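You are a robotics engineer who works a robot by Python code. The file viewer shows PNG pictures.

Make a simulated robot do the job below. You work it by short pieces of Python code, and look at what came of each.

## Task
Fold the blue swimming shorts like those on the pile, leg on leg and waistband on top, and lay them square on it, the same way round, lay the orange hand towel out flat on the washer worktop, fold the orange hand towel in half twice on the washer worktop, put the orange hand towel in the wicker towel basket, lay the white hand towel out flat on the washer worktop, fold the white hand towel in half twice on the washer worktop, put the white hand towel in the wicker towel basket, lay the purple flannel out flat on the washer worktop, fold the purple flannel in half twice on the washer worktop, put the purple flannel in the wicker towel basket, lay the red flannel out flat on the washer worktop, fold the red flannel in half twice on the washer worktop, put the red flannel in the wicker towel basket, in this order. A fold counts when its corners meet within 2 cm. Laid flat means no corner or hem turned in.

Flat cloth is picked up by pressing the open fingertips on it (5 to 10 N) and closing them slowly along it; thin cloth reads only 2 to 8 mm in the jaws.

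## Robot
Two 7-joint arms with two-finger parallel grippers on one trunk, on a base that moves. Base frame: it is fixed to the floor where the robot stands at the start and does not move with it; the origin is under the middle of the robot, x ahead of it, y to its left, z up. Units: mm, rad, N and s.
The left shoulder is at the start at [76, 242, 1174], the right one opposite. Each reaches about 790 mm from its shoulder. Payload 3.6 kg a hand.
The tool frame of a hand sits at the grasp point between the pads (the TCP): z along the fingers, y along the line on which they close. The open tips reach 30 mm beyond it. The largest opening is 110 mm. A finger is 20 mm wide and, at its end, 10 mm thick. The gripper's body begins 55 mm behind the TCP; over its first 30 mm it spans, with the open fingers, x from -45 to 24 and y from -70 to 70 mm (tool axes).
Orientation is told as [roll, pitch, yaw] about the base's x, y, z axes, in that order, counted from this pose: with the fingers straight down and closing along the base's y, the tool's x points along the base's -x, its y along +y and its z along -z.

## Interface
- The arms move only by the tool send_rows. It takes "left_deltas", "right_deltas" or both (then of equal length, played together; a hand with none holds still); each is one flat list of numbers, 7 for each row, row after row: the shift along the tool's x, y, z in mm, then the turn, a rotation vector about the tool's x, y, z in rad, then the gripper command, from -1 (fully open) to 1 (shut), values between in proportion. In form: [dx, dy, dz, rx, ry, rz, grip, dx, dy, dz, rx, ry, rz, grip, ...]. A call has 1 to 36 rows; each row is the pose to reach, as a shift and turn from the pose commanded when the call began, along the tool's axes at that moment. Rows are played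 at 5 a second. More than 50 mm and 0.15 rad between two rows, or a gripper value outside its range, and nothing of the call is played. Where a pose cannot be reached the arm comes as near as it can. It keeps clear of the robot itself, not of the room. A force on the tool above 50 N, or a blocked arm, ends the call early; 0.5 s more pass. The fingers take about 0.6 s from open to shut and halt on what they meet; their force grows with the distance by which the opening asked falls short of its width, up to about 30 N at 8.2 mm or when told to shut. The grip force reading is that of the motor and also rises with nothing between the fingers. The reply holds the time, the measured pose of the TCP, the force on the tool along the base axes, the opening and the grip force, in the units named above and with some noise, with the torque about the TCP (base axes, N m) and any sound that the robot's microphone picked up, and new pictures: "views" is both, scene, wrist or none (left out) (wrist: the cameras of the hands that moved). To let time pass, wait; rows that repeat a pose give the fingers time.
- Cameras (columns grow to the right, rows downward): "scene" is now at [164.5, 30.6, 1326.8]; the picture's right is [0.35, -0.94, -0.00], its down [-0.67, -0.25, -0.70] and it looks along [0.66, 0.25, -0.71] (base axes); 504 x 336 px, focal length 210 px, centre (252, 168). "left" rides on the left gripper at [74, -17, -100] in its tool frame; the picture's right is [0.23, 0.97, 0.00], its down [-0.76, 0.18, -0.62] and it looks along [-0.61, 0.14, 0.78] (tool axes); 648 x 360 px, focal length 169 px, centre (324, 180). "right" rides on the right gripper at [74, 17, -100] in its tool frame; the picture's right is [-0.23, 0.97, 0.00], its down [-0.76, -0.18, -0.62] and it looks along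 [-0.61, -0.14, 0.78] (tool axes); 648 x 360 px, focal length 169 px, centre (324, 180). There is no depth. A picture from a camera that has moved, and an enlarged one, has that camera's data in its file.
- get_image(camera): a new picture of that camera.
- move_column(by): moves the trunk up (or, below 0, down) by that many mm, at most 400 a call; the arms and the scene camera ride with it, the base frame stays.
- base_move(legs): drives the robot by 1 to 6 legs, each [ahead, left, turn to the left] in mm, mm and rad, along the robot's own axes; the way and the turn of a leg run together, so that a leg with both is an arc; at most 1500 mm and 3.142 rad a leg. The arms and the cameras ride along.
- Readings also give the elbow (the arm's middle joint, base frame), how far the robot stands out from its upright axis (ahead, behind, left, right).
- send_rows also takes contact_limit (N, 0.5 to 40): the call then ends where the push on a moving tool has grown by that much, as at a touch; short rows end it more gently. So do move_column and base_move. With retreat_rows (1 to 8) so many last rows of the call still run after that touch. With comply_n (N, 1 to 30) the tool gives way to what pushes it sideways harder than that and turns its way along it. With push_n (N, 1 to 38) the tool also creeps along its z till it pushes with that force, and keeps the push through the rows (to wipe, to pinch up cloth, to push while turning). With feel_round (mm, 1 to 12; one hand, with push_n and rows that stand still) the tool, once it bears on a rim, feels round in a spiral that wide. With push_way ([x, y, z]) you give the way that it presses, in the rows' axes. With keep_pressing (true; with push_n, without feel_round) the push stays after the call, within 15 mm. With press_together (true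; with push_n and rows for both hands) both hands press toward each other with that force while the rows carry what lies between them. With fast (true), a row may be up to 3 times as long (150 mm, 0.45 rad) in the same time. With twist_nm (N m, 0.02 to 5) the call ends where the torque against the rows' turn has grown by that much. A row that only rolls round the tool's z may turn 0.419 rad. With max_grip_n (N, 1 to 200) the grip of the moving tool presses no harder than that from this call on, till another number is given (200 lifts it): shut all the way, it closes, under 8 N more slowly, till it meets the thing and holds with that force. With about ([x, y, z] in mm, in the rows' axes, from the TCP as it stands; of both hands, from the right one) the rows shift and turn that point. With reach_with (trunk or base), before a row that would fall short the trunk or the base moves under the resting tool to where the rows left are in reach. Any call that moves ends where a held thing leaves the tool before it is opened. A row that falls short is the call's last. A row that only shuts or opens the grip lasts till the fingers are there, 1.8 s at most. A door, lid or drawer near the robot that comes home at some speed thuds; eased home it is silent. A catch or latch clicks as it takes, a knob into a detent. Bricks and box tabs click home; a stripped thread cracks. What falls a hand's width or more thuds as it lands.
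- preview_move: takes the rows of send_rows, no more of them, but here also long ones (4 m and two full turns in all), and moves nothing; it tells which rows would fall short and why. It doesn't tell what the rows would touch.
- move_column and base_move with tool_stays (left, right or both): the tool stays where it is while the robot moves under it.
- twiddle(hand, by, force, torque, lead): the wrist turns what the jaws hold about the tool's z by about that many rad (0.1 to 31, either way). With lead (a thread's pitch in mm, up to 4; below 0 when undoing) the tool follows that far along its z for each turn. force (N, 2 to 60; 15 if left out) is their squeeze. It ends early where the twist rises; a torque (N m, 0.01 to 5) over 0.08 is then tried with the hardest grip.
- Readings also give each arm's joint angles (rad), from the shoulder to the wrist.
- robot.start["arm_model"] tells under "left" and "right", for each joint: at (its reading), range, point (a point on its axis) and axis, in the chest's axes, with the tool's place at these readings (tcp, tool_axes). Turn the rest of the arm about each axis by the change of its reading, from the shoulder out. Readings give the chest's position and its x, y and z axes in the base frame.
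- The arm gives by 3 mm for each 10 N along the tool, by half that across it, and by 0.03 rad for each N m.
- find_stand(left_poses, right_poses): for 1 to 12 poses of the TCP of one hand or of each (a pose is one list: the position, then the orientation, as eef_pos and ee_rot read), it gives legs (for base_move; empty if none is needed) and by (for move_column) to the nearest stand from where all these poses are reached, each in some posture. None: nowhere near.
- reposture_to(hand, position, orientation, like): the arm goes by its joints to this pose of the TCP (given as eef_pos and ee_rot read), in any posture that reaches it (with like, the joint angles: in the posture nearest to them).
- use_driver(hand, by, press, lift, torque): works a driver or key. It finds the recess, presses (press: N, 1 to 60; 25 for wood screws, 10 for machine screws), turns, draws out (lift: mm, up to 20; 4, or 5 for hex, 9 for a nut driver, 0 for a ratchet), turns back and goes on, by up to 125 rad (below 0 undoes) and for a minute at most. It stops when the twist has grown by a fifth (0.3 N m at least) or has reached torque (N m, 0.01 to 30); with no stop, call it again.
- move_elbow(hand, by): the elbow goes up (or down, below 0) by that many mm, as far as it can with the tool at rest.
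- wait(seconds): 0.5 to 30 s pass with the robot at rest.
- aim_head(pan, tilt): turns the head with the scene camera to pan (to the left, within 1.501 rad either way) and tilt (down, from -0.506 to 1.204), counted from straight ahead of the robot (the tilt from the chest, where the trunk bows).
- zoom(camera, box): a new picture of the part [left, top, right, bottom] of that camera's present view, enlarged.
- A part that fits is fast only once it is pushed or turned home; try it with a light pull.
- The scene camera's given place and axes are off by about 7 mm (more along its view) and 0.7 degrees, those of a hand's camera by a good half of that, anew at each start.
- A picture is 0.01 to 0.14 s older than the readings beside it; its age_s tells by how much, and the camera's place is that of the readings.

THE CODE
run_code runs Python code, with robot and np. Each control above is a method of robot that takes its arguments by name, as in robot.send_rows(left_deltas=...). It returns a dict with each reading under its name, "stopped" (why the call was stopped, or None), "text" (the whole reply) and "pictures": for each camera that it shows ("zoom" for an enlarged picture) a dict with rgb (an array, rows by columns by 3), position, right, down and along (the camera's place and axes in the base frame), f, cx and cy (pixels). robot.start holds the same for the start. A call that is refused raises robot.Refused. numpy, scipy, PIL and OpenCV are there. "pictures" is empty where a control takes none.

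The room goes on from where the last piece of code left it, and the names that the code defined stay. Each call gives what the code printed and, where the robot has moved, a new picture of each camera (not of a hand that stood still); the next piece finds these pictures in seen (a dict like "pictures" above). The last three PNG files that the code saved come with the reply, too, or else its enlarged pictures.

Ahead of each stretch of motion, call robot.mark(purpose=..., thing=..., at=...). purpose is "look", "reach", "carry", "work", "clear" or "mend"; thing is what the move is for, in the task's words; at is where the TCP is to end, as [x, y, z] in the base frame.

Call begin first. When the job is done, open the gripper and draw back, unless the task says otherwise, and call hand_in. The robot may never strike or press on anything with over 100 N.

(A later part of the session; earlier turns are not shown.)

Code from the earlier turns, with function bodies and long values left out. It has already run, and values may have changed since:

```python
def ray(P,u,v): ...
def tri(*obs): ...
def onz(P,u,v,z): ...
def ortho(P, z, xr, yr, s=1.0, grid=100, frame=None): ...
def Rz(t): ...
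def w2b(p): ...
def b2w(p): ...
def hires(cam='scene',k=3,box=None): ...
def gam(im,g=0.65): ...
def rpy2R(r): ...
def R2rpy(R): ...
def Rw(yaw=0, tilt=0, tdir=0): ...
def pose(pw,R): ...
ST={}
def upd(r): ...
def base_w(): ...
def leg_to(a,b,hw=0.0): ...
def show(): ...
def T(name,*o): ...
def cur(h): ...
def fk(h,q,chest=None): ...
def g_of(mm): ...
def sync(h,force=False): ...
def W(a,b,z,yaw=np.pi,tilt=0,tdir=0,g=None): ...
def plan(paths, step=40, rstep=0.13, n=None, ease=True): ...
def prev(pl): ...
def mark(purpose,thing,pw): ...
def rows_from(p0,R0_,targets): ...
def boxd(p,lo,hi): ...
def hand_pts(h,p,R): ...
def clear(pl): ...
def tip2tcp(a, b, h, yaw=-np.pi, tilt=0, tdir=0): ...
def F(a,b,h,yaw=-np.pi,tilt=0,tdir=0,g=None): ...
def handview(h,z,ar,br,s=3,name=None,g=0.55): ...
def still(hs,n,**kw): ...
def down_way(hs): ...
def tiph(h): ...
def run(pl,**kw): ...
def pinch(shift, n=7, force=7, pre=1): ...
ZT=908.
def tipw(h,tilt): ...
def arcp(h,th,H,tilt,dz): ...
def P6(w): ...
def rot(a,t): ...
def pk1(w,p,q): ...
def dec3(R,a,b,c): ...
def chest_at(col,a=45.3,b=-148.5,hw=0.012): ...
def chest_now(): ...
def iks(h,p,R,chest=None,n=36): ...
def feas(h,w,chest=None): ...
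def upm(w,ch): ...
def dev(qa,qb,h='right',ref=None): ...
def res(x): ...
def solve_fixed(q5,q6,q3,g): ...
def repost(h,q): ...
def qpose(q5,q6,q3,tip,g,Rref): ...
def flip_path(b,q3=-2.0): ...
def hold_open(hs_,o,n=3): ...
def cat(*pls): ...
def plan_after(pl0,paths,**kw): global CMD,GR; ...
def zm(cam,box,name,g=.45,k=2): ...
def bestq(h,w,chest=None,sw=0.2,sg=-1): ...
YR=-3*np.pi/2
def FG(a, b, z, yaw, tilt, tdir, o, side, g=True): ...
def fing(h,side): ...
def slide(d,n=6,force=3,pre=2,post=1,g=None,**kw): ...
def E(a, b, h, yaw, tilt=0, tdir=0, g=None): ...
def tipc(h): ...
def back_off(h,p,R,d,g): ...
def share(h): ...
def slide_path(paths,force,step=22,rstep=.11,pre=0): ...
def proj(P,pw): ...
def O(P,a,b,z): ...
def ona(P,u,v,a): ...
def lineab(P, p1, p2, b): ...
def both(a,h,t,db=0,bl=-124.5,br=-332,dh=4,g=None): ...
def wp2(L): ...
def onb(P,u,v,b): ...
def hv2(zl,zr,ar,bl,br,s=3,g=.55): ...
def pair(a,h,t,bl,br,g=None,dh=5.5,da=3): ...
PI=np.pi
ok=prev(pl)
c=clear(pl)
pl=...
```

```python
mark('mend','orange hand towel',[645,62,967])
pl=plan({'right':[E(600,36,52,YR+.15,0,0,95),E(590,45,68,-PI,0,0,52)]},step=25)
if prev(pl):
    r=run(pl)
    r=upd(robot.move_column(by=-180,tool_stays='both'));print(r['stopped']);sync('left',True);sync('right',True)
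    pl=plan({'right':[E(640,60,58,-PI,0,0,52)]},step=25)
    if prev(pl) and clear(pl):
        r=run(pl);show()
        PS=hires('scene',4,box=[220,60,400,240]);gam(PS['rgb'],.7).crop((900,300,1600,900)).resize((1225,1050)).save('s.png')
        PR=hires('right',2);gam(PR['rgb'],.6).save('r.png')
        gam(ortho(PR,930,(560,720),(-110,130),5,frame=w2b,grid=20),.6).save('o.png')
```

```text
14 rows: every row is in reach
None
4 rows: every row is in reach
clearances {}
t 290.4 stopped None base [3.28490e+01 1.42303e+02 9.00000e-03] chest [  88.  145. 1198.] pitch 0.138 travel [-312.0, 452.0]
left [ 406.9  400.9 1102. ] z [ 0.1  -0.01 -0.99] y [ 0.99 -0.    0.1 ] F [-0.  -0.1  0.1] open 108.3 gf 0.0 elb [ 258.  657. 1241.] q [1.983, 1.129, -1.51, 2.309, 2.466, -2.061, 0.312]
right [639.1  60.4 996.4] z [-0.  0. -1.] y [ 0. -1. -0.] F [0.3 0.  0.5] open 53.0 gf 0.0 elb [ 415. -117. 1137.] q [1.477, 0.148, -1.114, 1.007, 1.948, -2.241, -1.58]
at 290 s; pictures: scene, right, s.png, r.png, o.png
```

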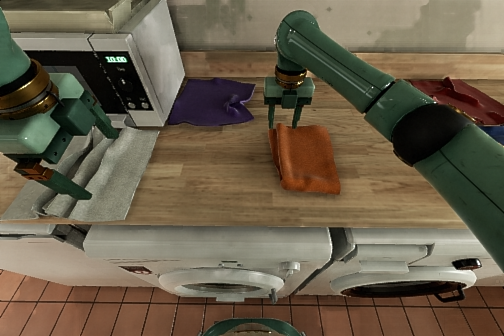

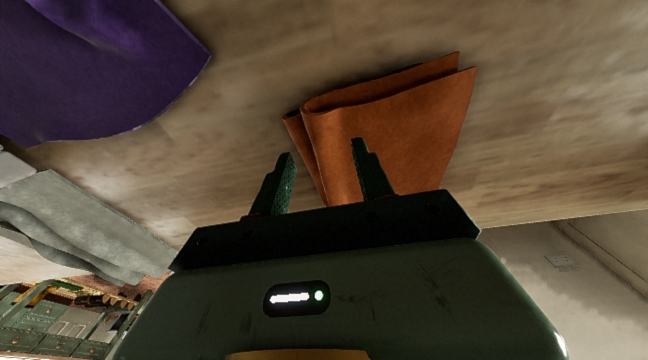

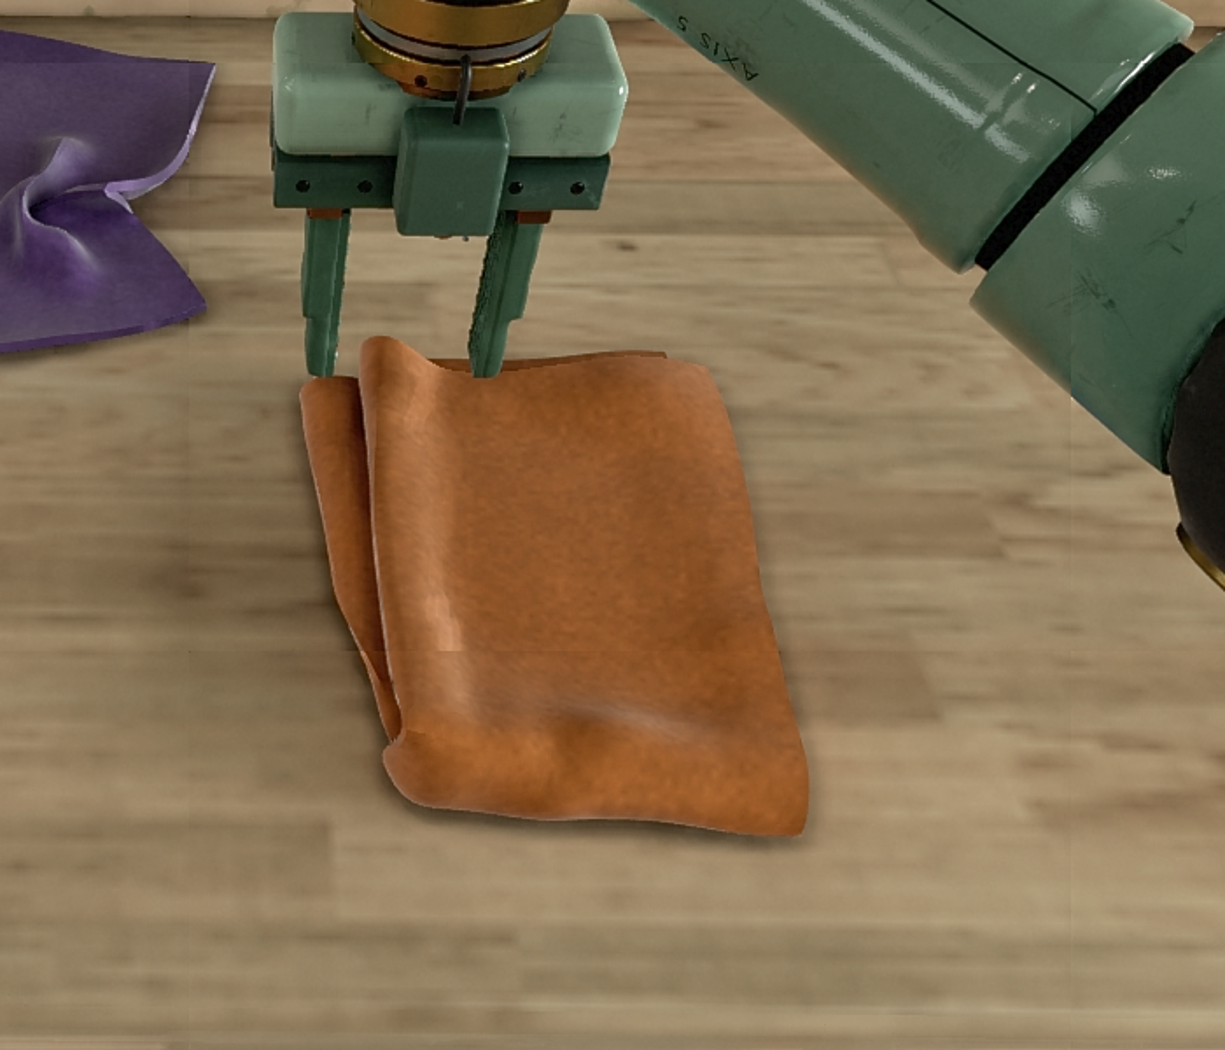

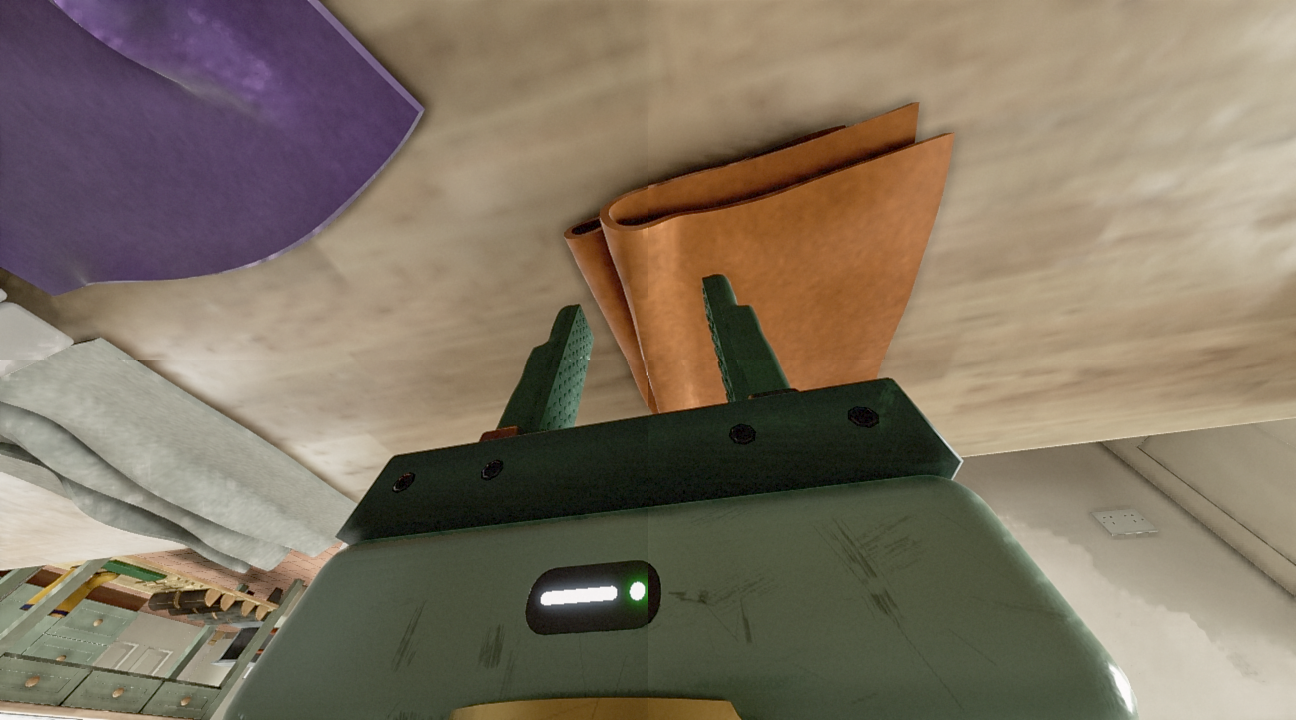

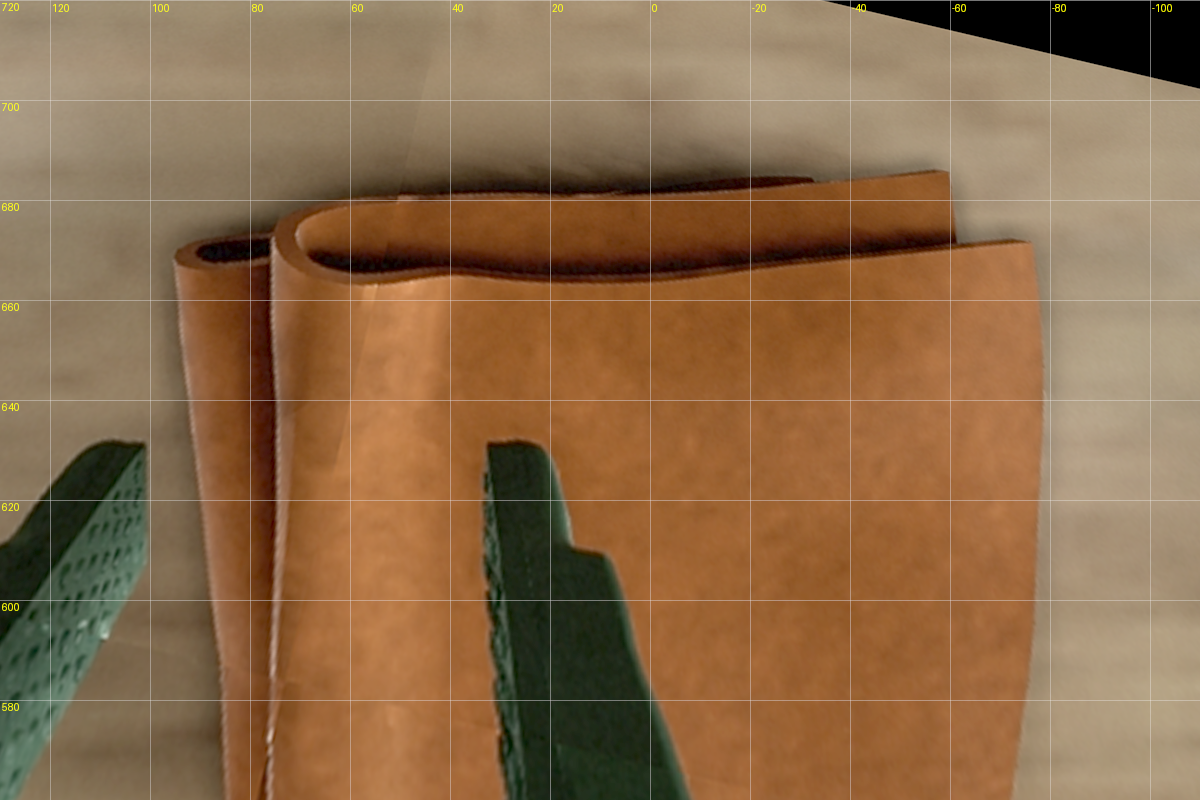

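```python
yw=-PI-.2
def FS(h,a,b,hh,yaw,o,side,tilt=0,tdir=0): return FG(a,b,ZT+hh,yaw,tilt,tdir,o,side)
# right hand at yaw -pi: tool +y points to -b, so the left finger is side -1
pl=plan({'right':[FS('right',654,80,40,yw,46,-1),FS('right',654,80,28,yw,46,-1)]},step=12)
r=run(pl);print(ST['right_ft_force'],fing('right',-1),fing('right',1))
pl=plan({'right':[FS('right',654,80,28,yw,8,-1)]},n=5,ease=False)
p,R,g=pl['right'][-1];pl['right']+=[(p,R,1.0)]*2
r=run(pl);show()
PS=hires('scene',4,box=[220,60,400,240]);gam(PS['rgb'],.7).crop((900,300,1600,900)).resize((1225,1050)).save('s.png')
PR=hires('right',2);gam(PR['rgb'],.6).save('r.png')
gam(ortho(PR,926,(560,720),(-110,130),5,frame=w2b,grid=20),.6).save('o.png')
```

```text
[0.3, 0.2, 0.6] [653.1  80.7 935.5] [644.   35.6 935.3]
t 298.2 stopped None base [3.29440e+01 1.42273e+02 9.00000e-03] chest [  88.  145. 1198.] pitch 0.138 travel [-312.0, 452.0]
left [ 406.8  401.  1101.9] z [ 0.1  -0.01 -0.99] y [ 0.99 -0.    0.1 ] F [-0.1  0.1  0.1] open 108.3 gf 0.0 elb [ 258.  657. 1241.] q [1.983, 1.129, -1.51, 2.309, 2.466, -2.061, 0.312]
right [652.5  77.1 966.5] z [-0.  0. -1.] y [-0.2  -0.98  0.  ] F [ 0.  -0.6  1.1] open 7.6 gf 3.7 elb [ 415.  -85. 1132.] q [1.463, 0.051, -1.124, 0.824, 1.819, -2.112, -1.532]
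at 298 s; pictures: scene, right, s.png, r.png, o.png
```

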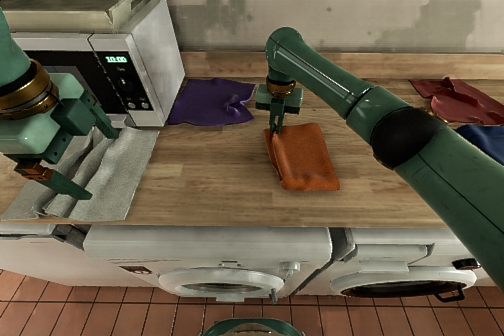

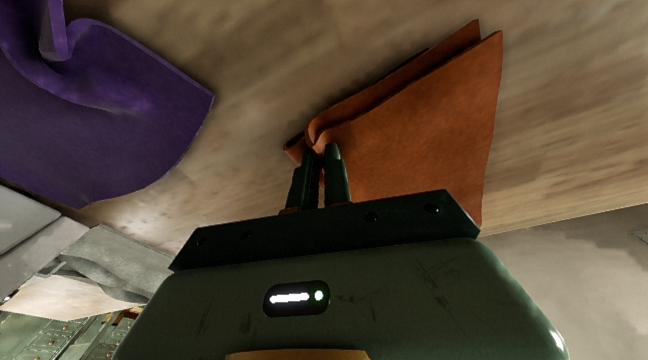

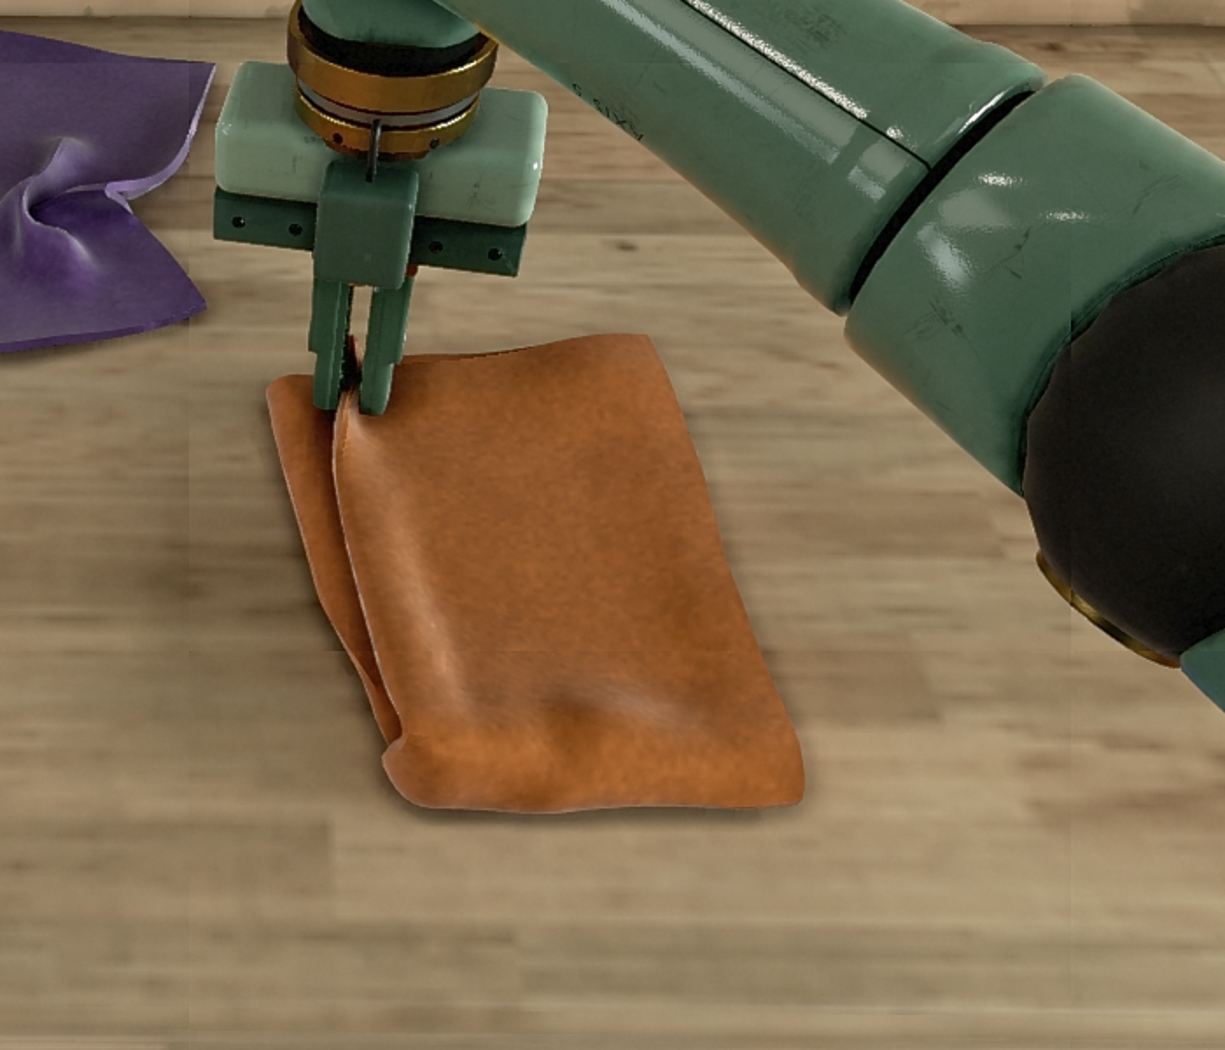

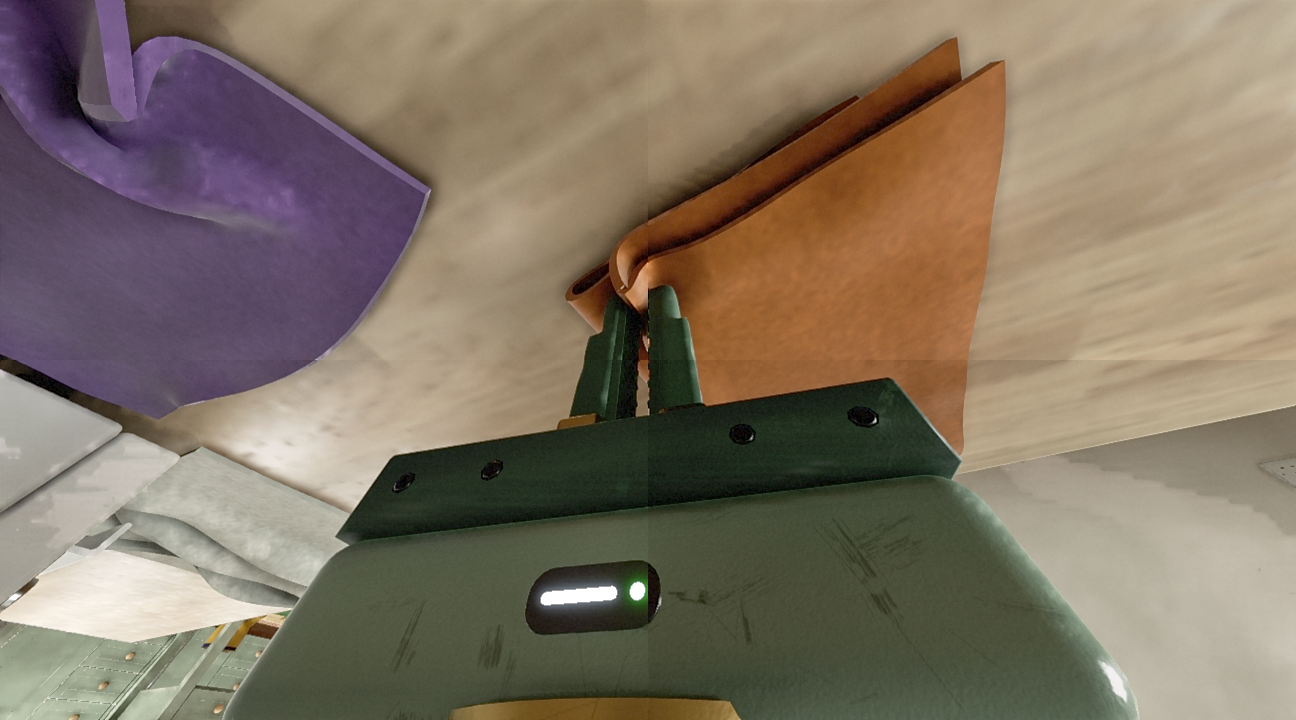

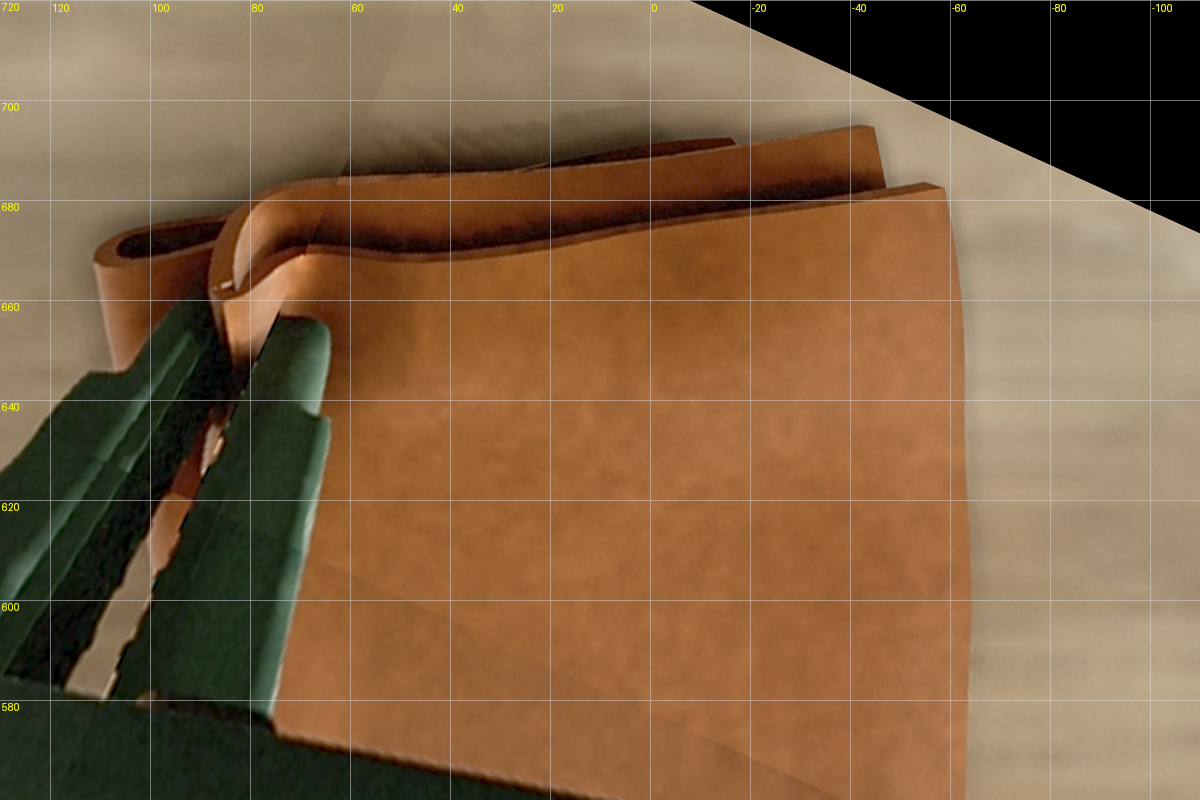

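```python
pl=plan({'right':[E(652,79,55,yw,0,0),E(651,86,82,yw+.1,0,0)]},step=14)
if prev(pl):
    r=run(pl);show()
    PS=hires('scene',4,box=[220,60,400,240]);gam(PS['rgb'],.7).crop((900,300,1600,900)).resize((1225,1050)).save('s.png')
    PR=hires('right',2);gam(PR['rgb'],.6).save('r.png')
    gam(ortho(PR,922,(560,720),(-110,130),5,frame=w2b,grid=20),.6).save('o.png')
```

```text
6 rows: every row is in reach
t 299.7 stopped None base [3.29440e+01 1.42273e+02 9.00000e-03] chest [  88.  145. 1198.] pitch 0.138 travel [-312.0, 452.0]
left [ 406.8  401.  1101.9] z [ 0.1  -0.01 -0.99] y [ 0.99 -0.    0.1 ] F [-0.  -0.1  0.1] open 108.3 gf 0.0 elb [ 258.  657. 1241.] q [1.983, 1.129, -1.51, 2.309, 2.466, -2.061, 0.312]
right [ 650.5   87.2 1020.2] z [-0.    0.01 -1.  ] y [-0.1  -0.99 -0.  ] F [ 0.3 -0.1  0.2] open 4.6 gf 29.7 elb [ 419.  -79. 1159.] q [1.548, 0.028, -1.094, 0.826, 1.936, -2.248, -1.522]
at 300 s; pictures: scene, right, s.png, r.png, o.png
```

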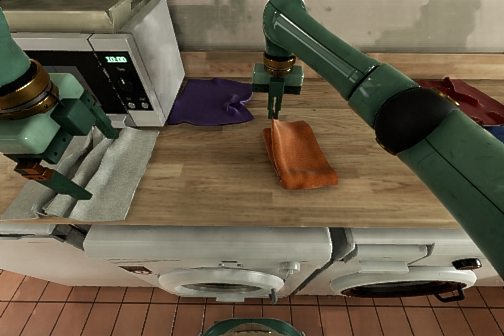

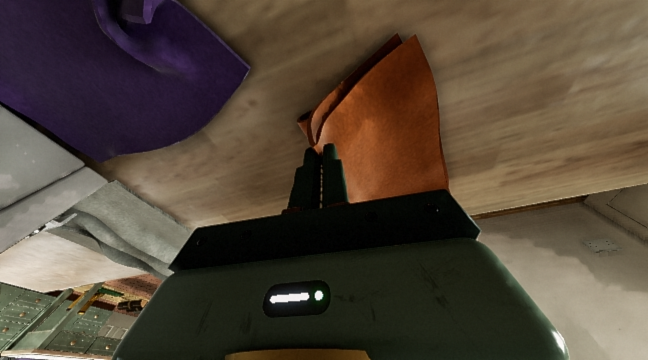

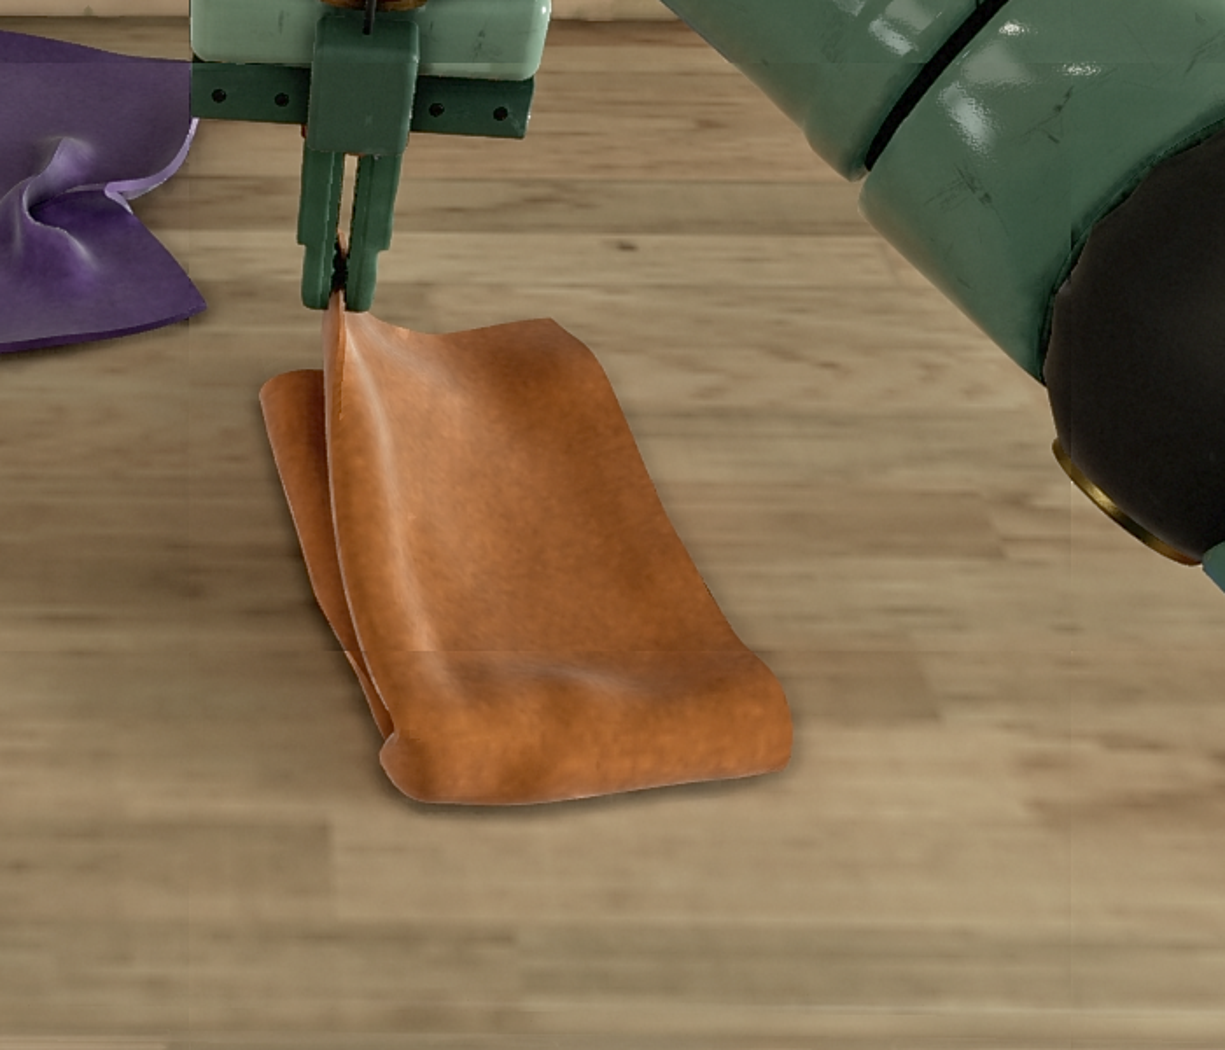

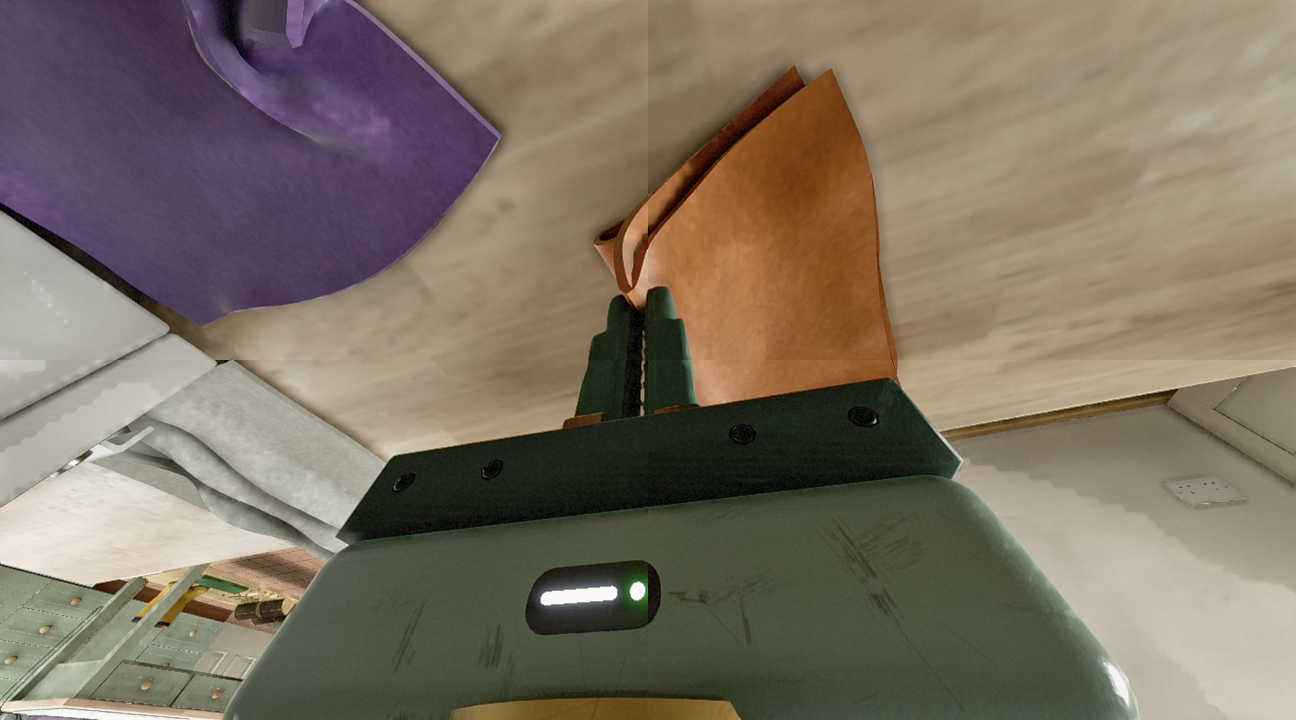

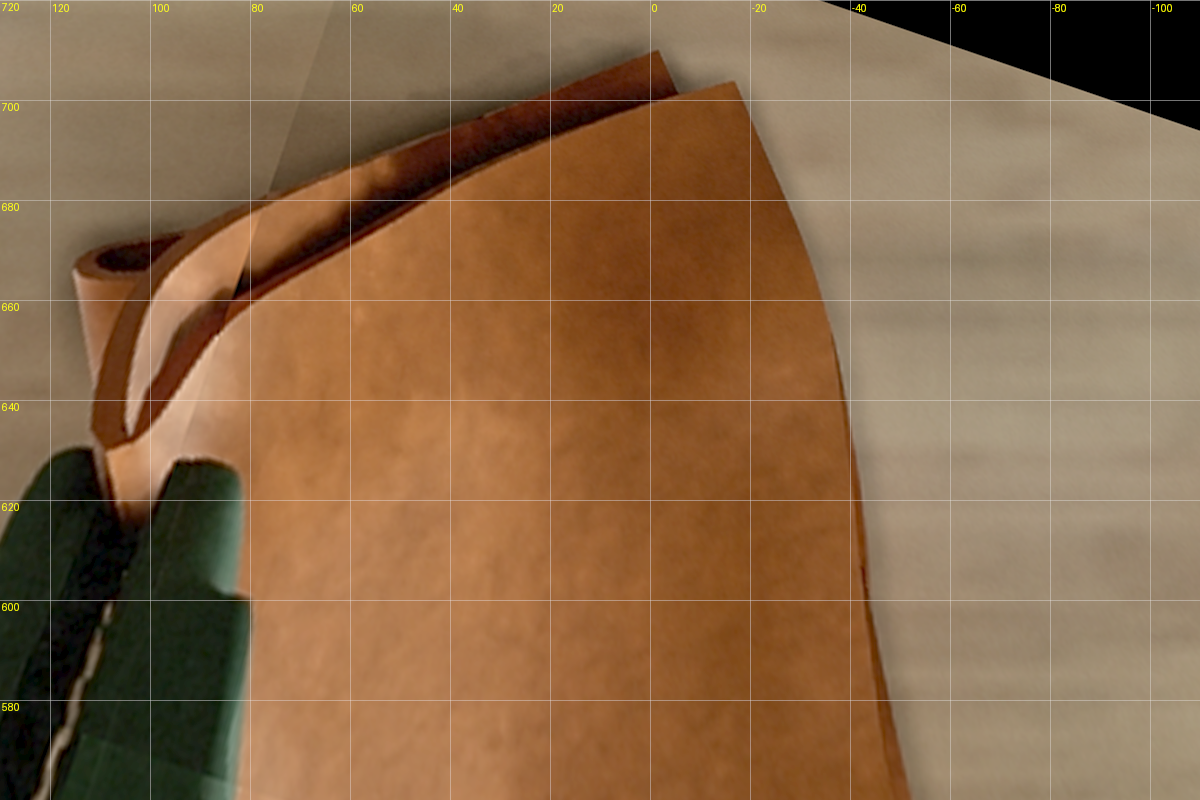

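```python
pl=plan({'right':[E(650,93,58,yw+.15,0,0),E(648,103,33,yw+.2,.15,-PI/2)]},step=14)
if prev(pl):
    r=run(pl);show()
    PS=hires('scene',4,box=[220,60,400,240]);gam(PS['rgb'],.7).crop((900,300,1600,900)).resize((1225,1050)).save('s.png')
    PR=hires('right',2);gam(PR['rgb'],.6).save('r.png')
    gam(ortho(PR,922,(560,740),(-90,150),5,frame=w2b,grid=20),.6).save('o.png')
```

```text
6 rows: every row is in reach
t 301.6 stopped None base [3.29440e+01 1.42273e+02 9.00000e-03] chest [  88.  145. 1198.] pitch 0.138 travel [-312.0, 452.0]
left [ 406.8  401.3 1101.8] z [ 0.1  -0.01 -0.99] y [ 0.99 -0.    0.1 ] F [-0.1  0.   0. ] open 108.3 gf 0.1 elb [ 258.  657. 1241.] q [1.983, 1.129, -1.51, 2.309, 2.466, -2.061, 0.312]
right [647.2 108.3 971.3] z [ 0.   -0.15 -0.99] y [ 0.   -0.99  0.15] F [ 0.7 -0.1  0.7] open 4.5 gf 29.3 elb [ 410.  -31. 1147.] q [1.513, -0.126, -1.166, 0.637, 1.759, -2.182, -1.689]
at 302 s; pictures: scene, right, s.png, r.png, o.png
```

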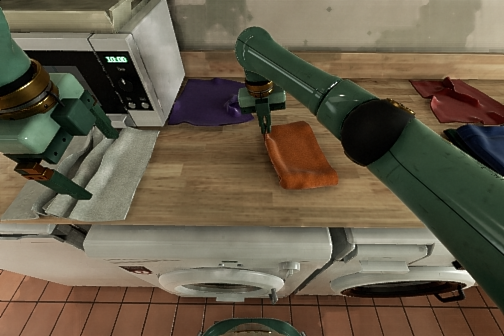

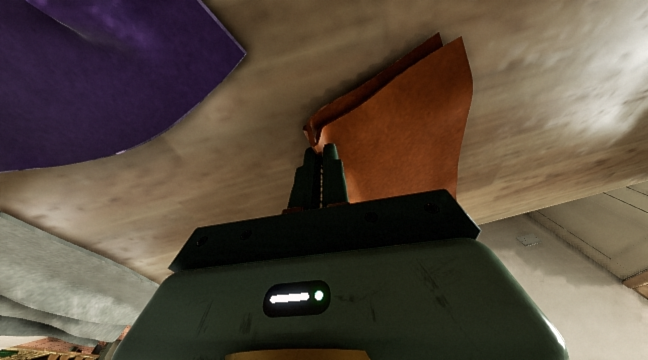

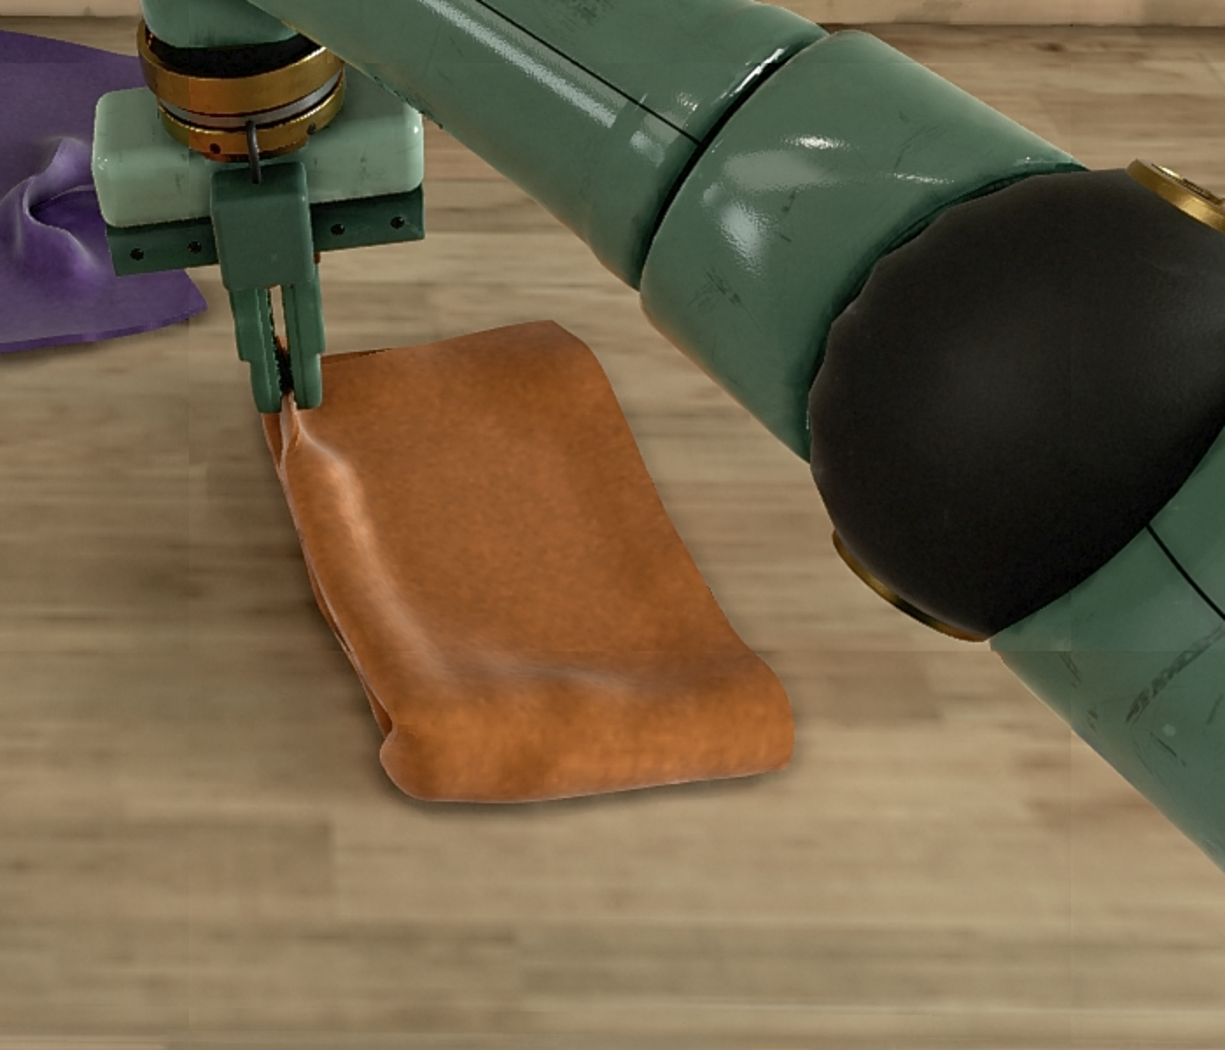

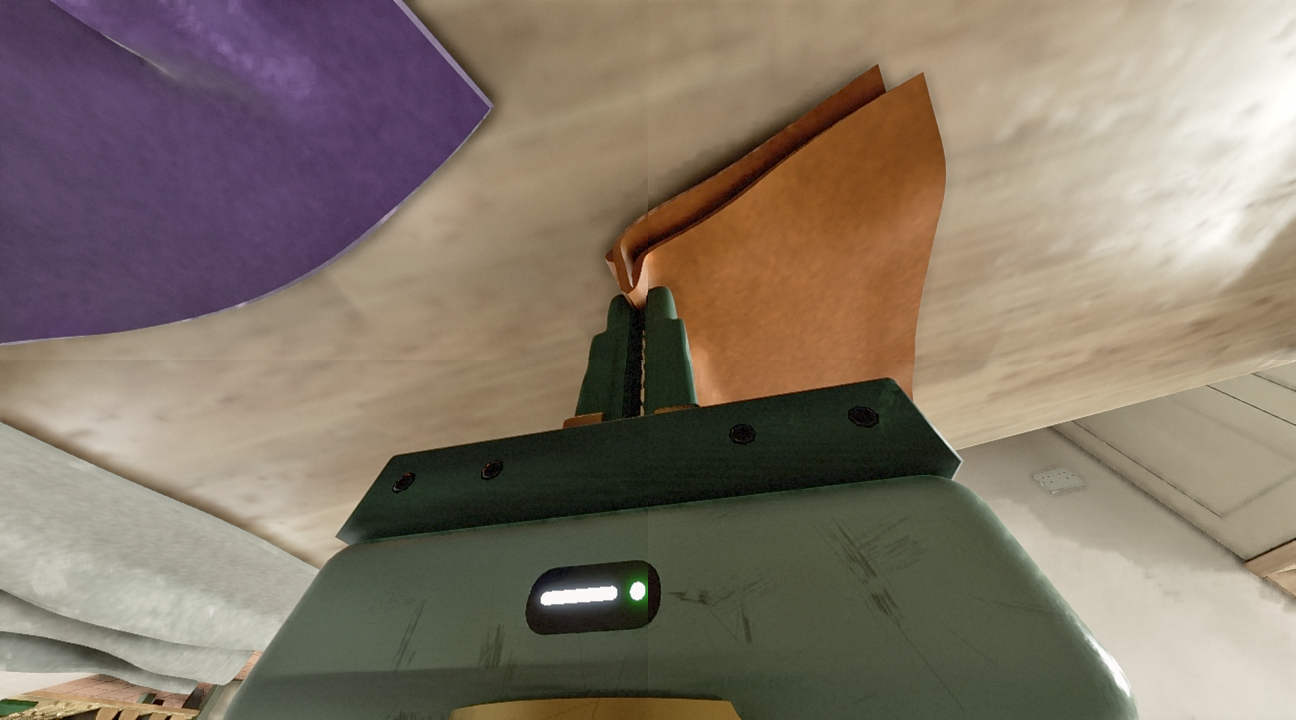

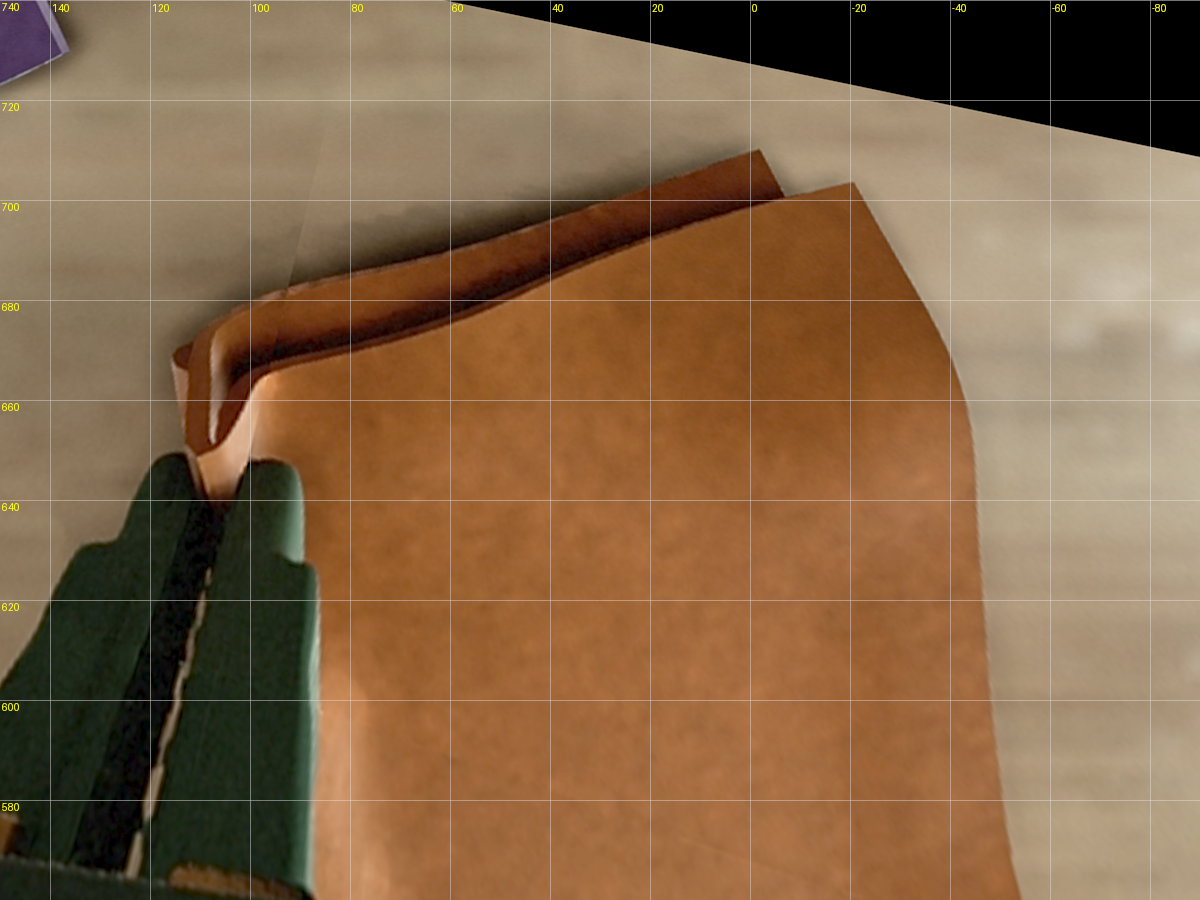

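```python
pl=plan({'right':[E(648,106,34,-PI,.15,-PI/2,24),E(646,106,62,-PI-.05,.1,-PI/2,30),E(650,20,66,-PI-.9,0,0,60),E(665,-65,42,YR,0,0,80)]},step=25)
if prev(pl) and clear(pl):
    r=run(pl);show()
    PS=hires('scene',4,box=[220,60,400,240]);gam(PS['rgb'],.7).crop((900,300,1600,900)).resize((1225,1050)).save('s.png')
    ZR=zm('right',[170,110,470,260],'r.png',.5,2.2)
    PR=hires('right',2)
    gam(ortho(PR,920,(560,740),(-90,150),5,frame=w2b,grid=20),.6).save('o.png')
```

```text
15 rows: every row is in reach
clearances {}
t 304.9 stopped None base [3.28490e+01 1.42303e+02 9.00000e-03] chest [  88.  144. 1198.] pitch 0.138 travel [-312.0, 452.0]
left [ 406.8  400.7 1102. ] z [ 0.1  -0.01 -0.99] y [ 0.99 -0.    0.1 ] F [ 0.1 -0.1  0. ] open 108.3 gf 0.2 elb [ 258.  657. 1241.] q [1.983, 1.129, -1.51, 2.309, 2.466, -2.061, 0.312]
right [664.4 -65.3 979.5] z [-0.  0. -1.] y [-1. -0.  0.] F [0.1 0.2 0.3] open 79.5 gf 0.0 elb [ 403. -188. 1144.] q [1.501, 0.384, -1.204, 0.97, 1.963, -2.091, -0.325]
at 305 s; pictures: scene, right, s.png, r.png, o.png
```

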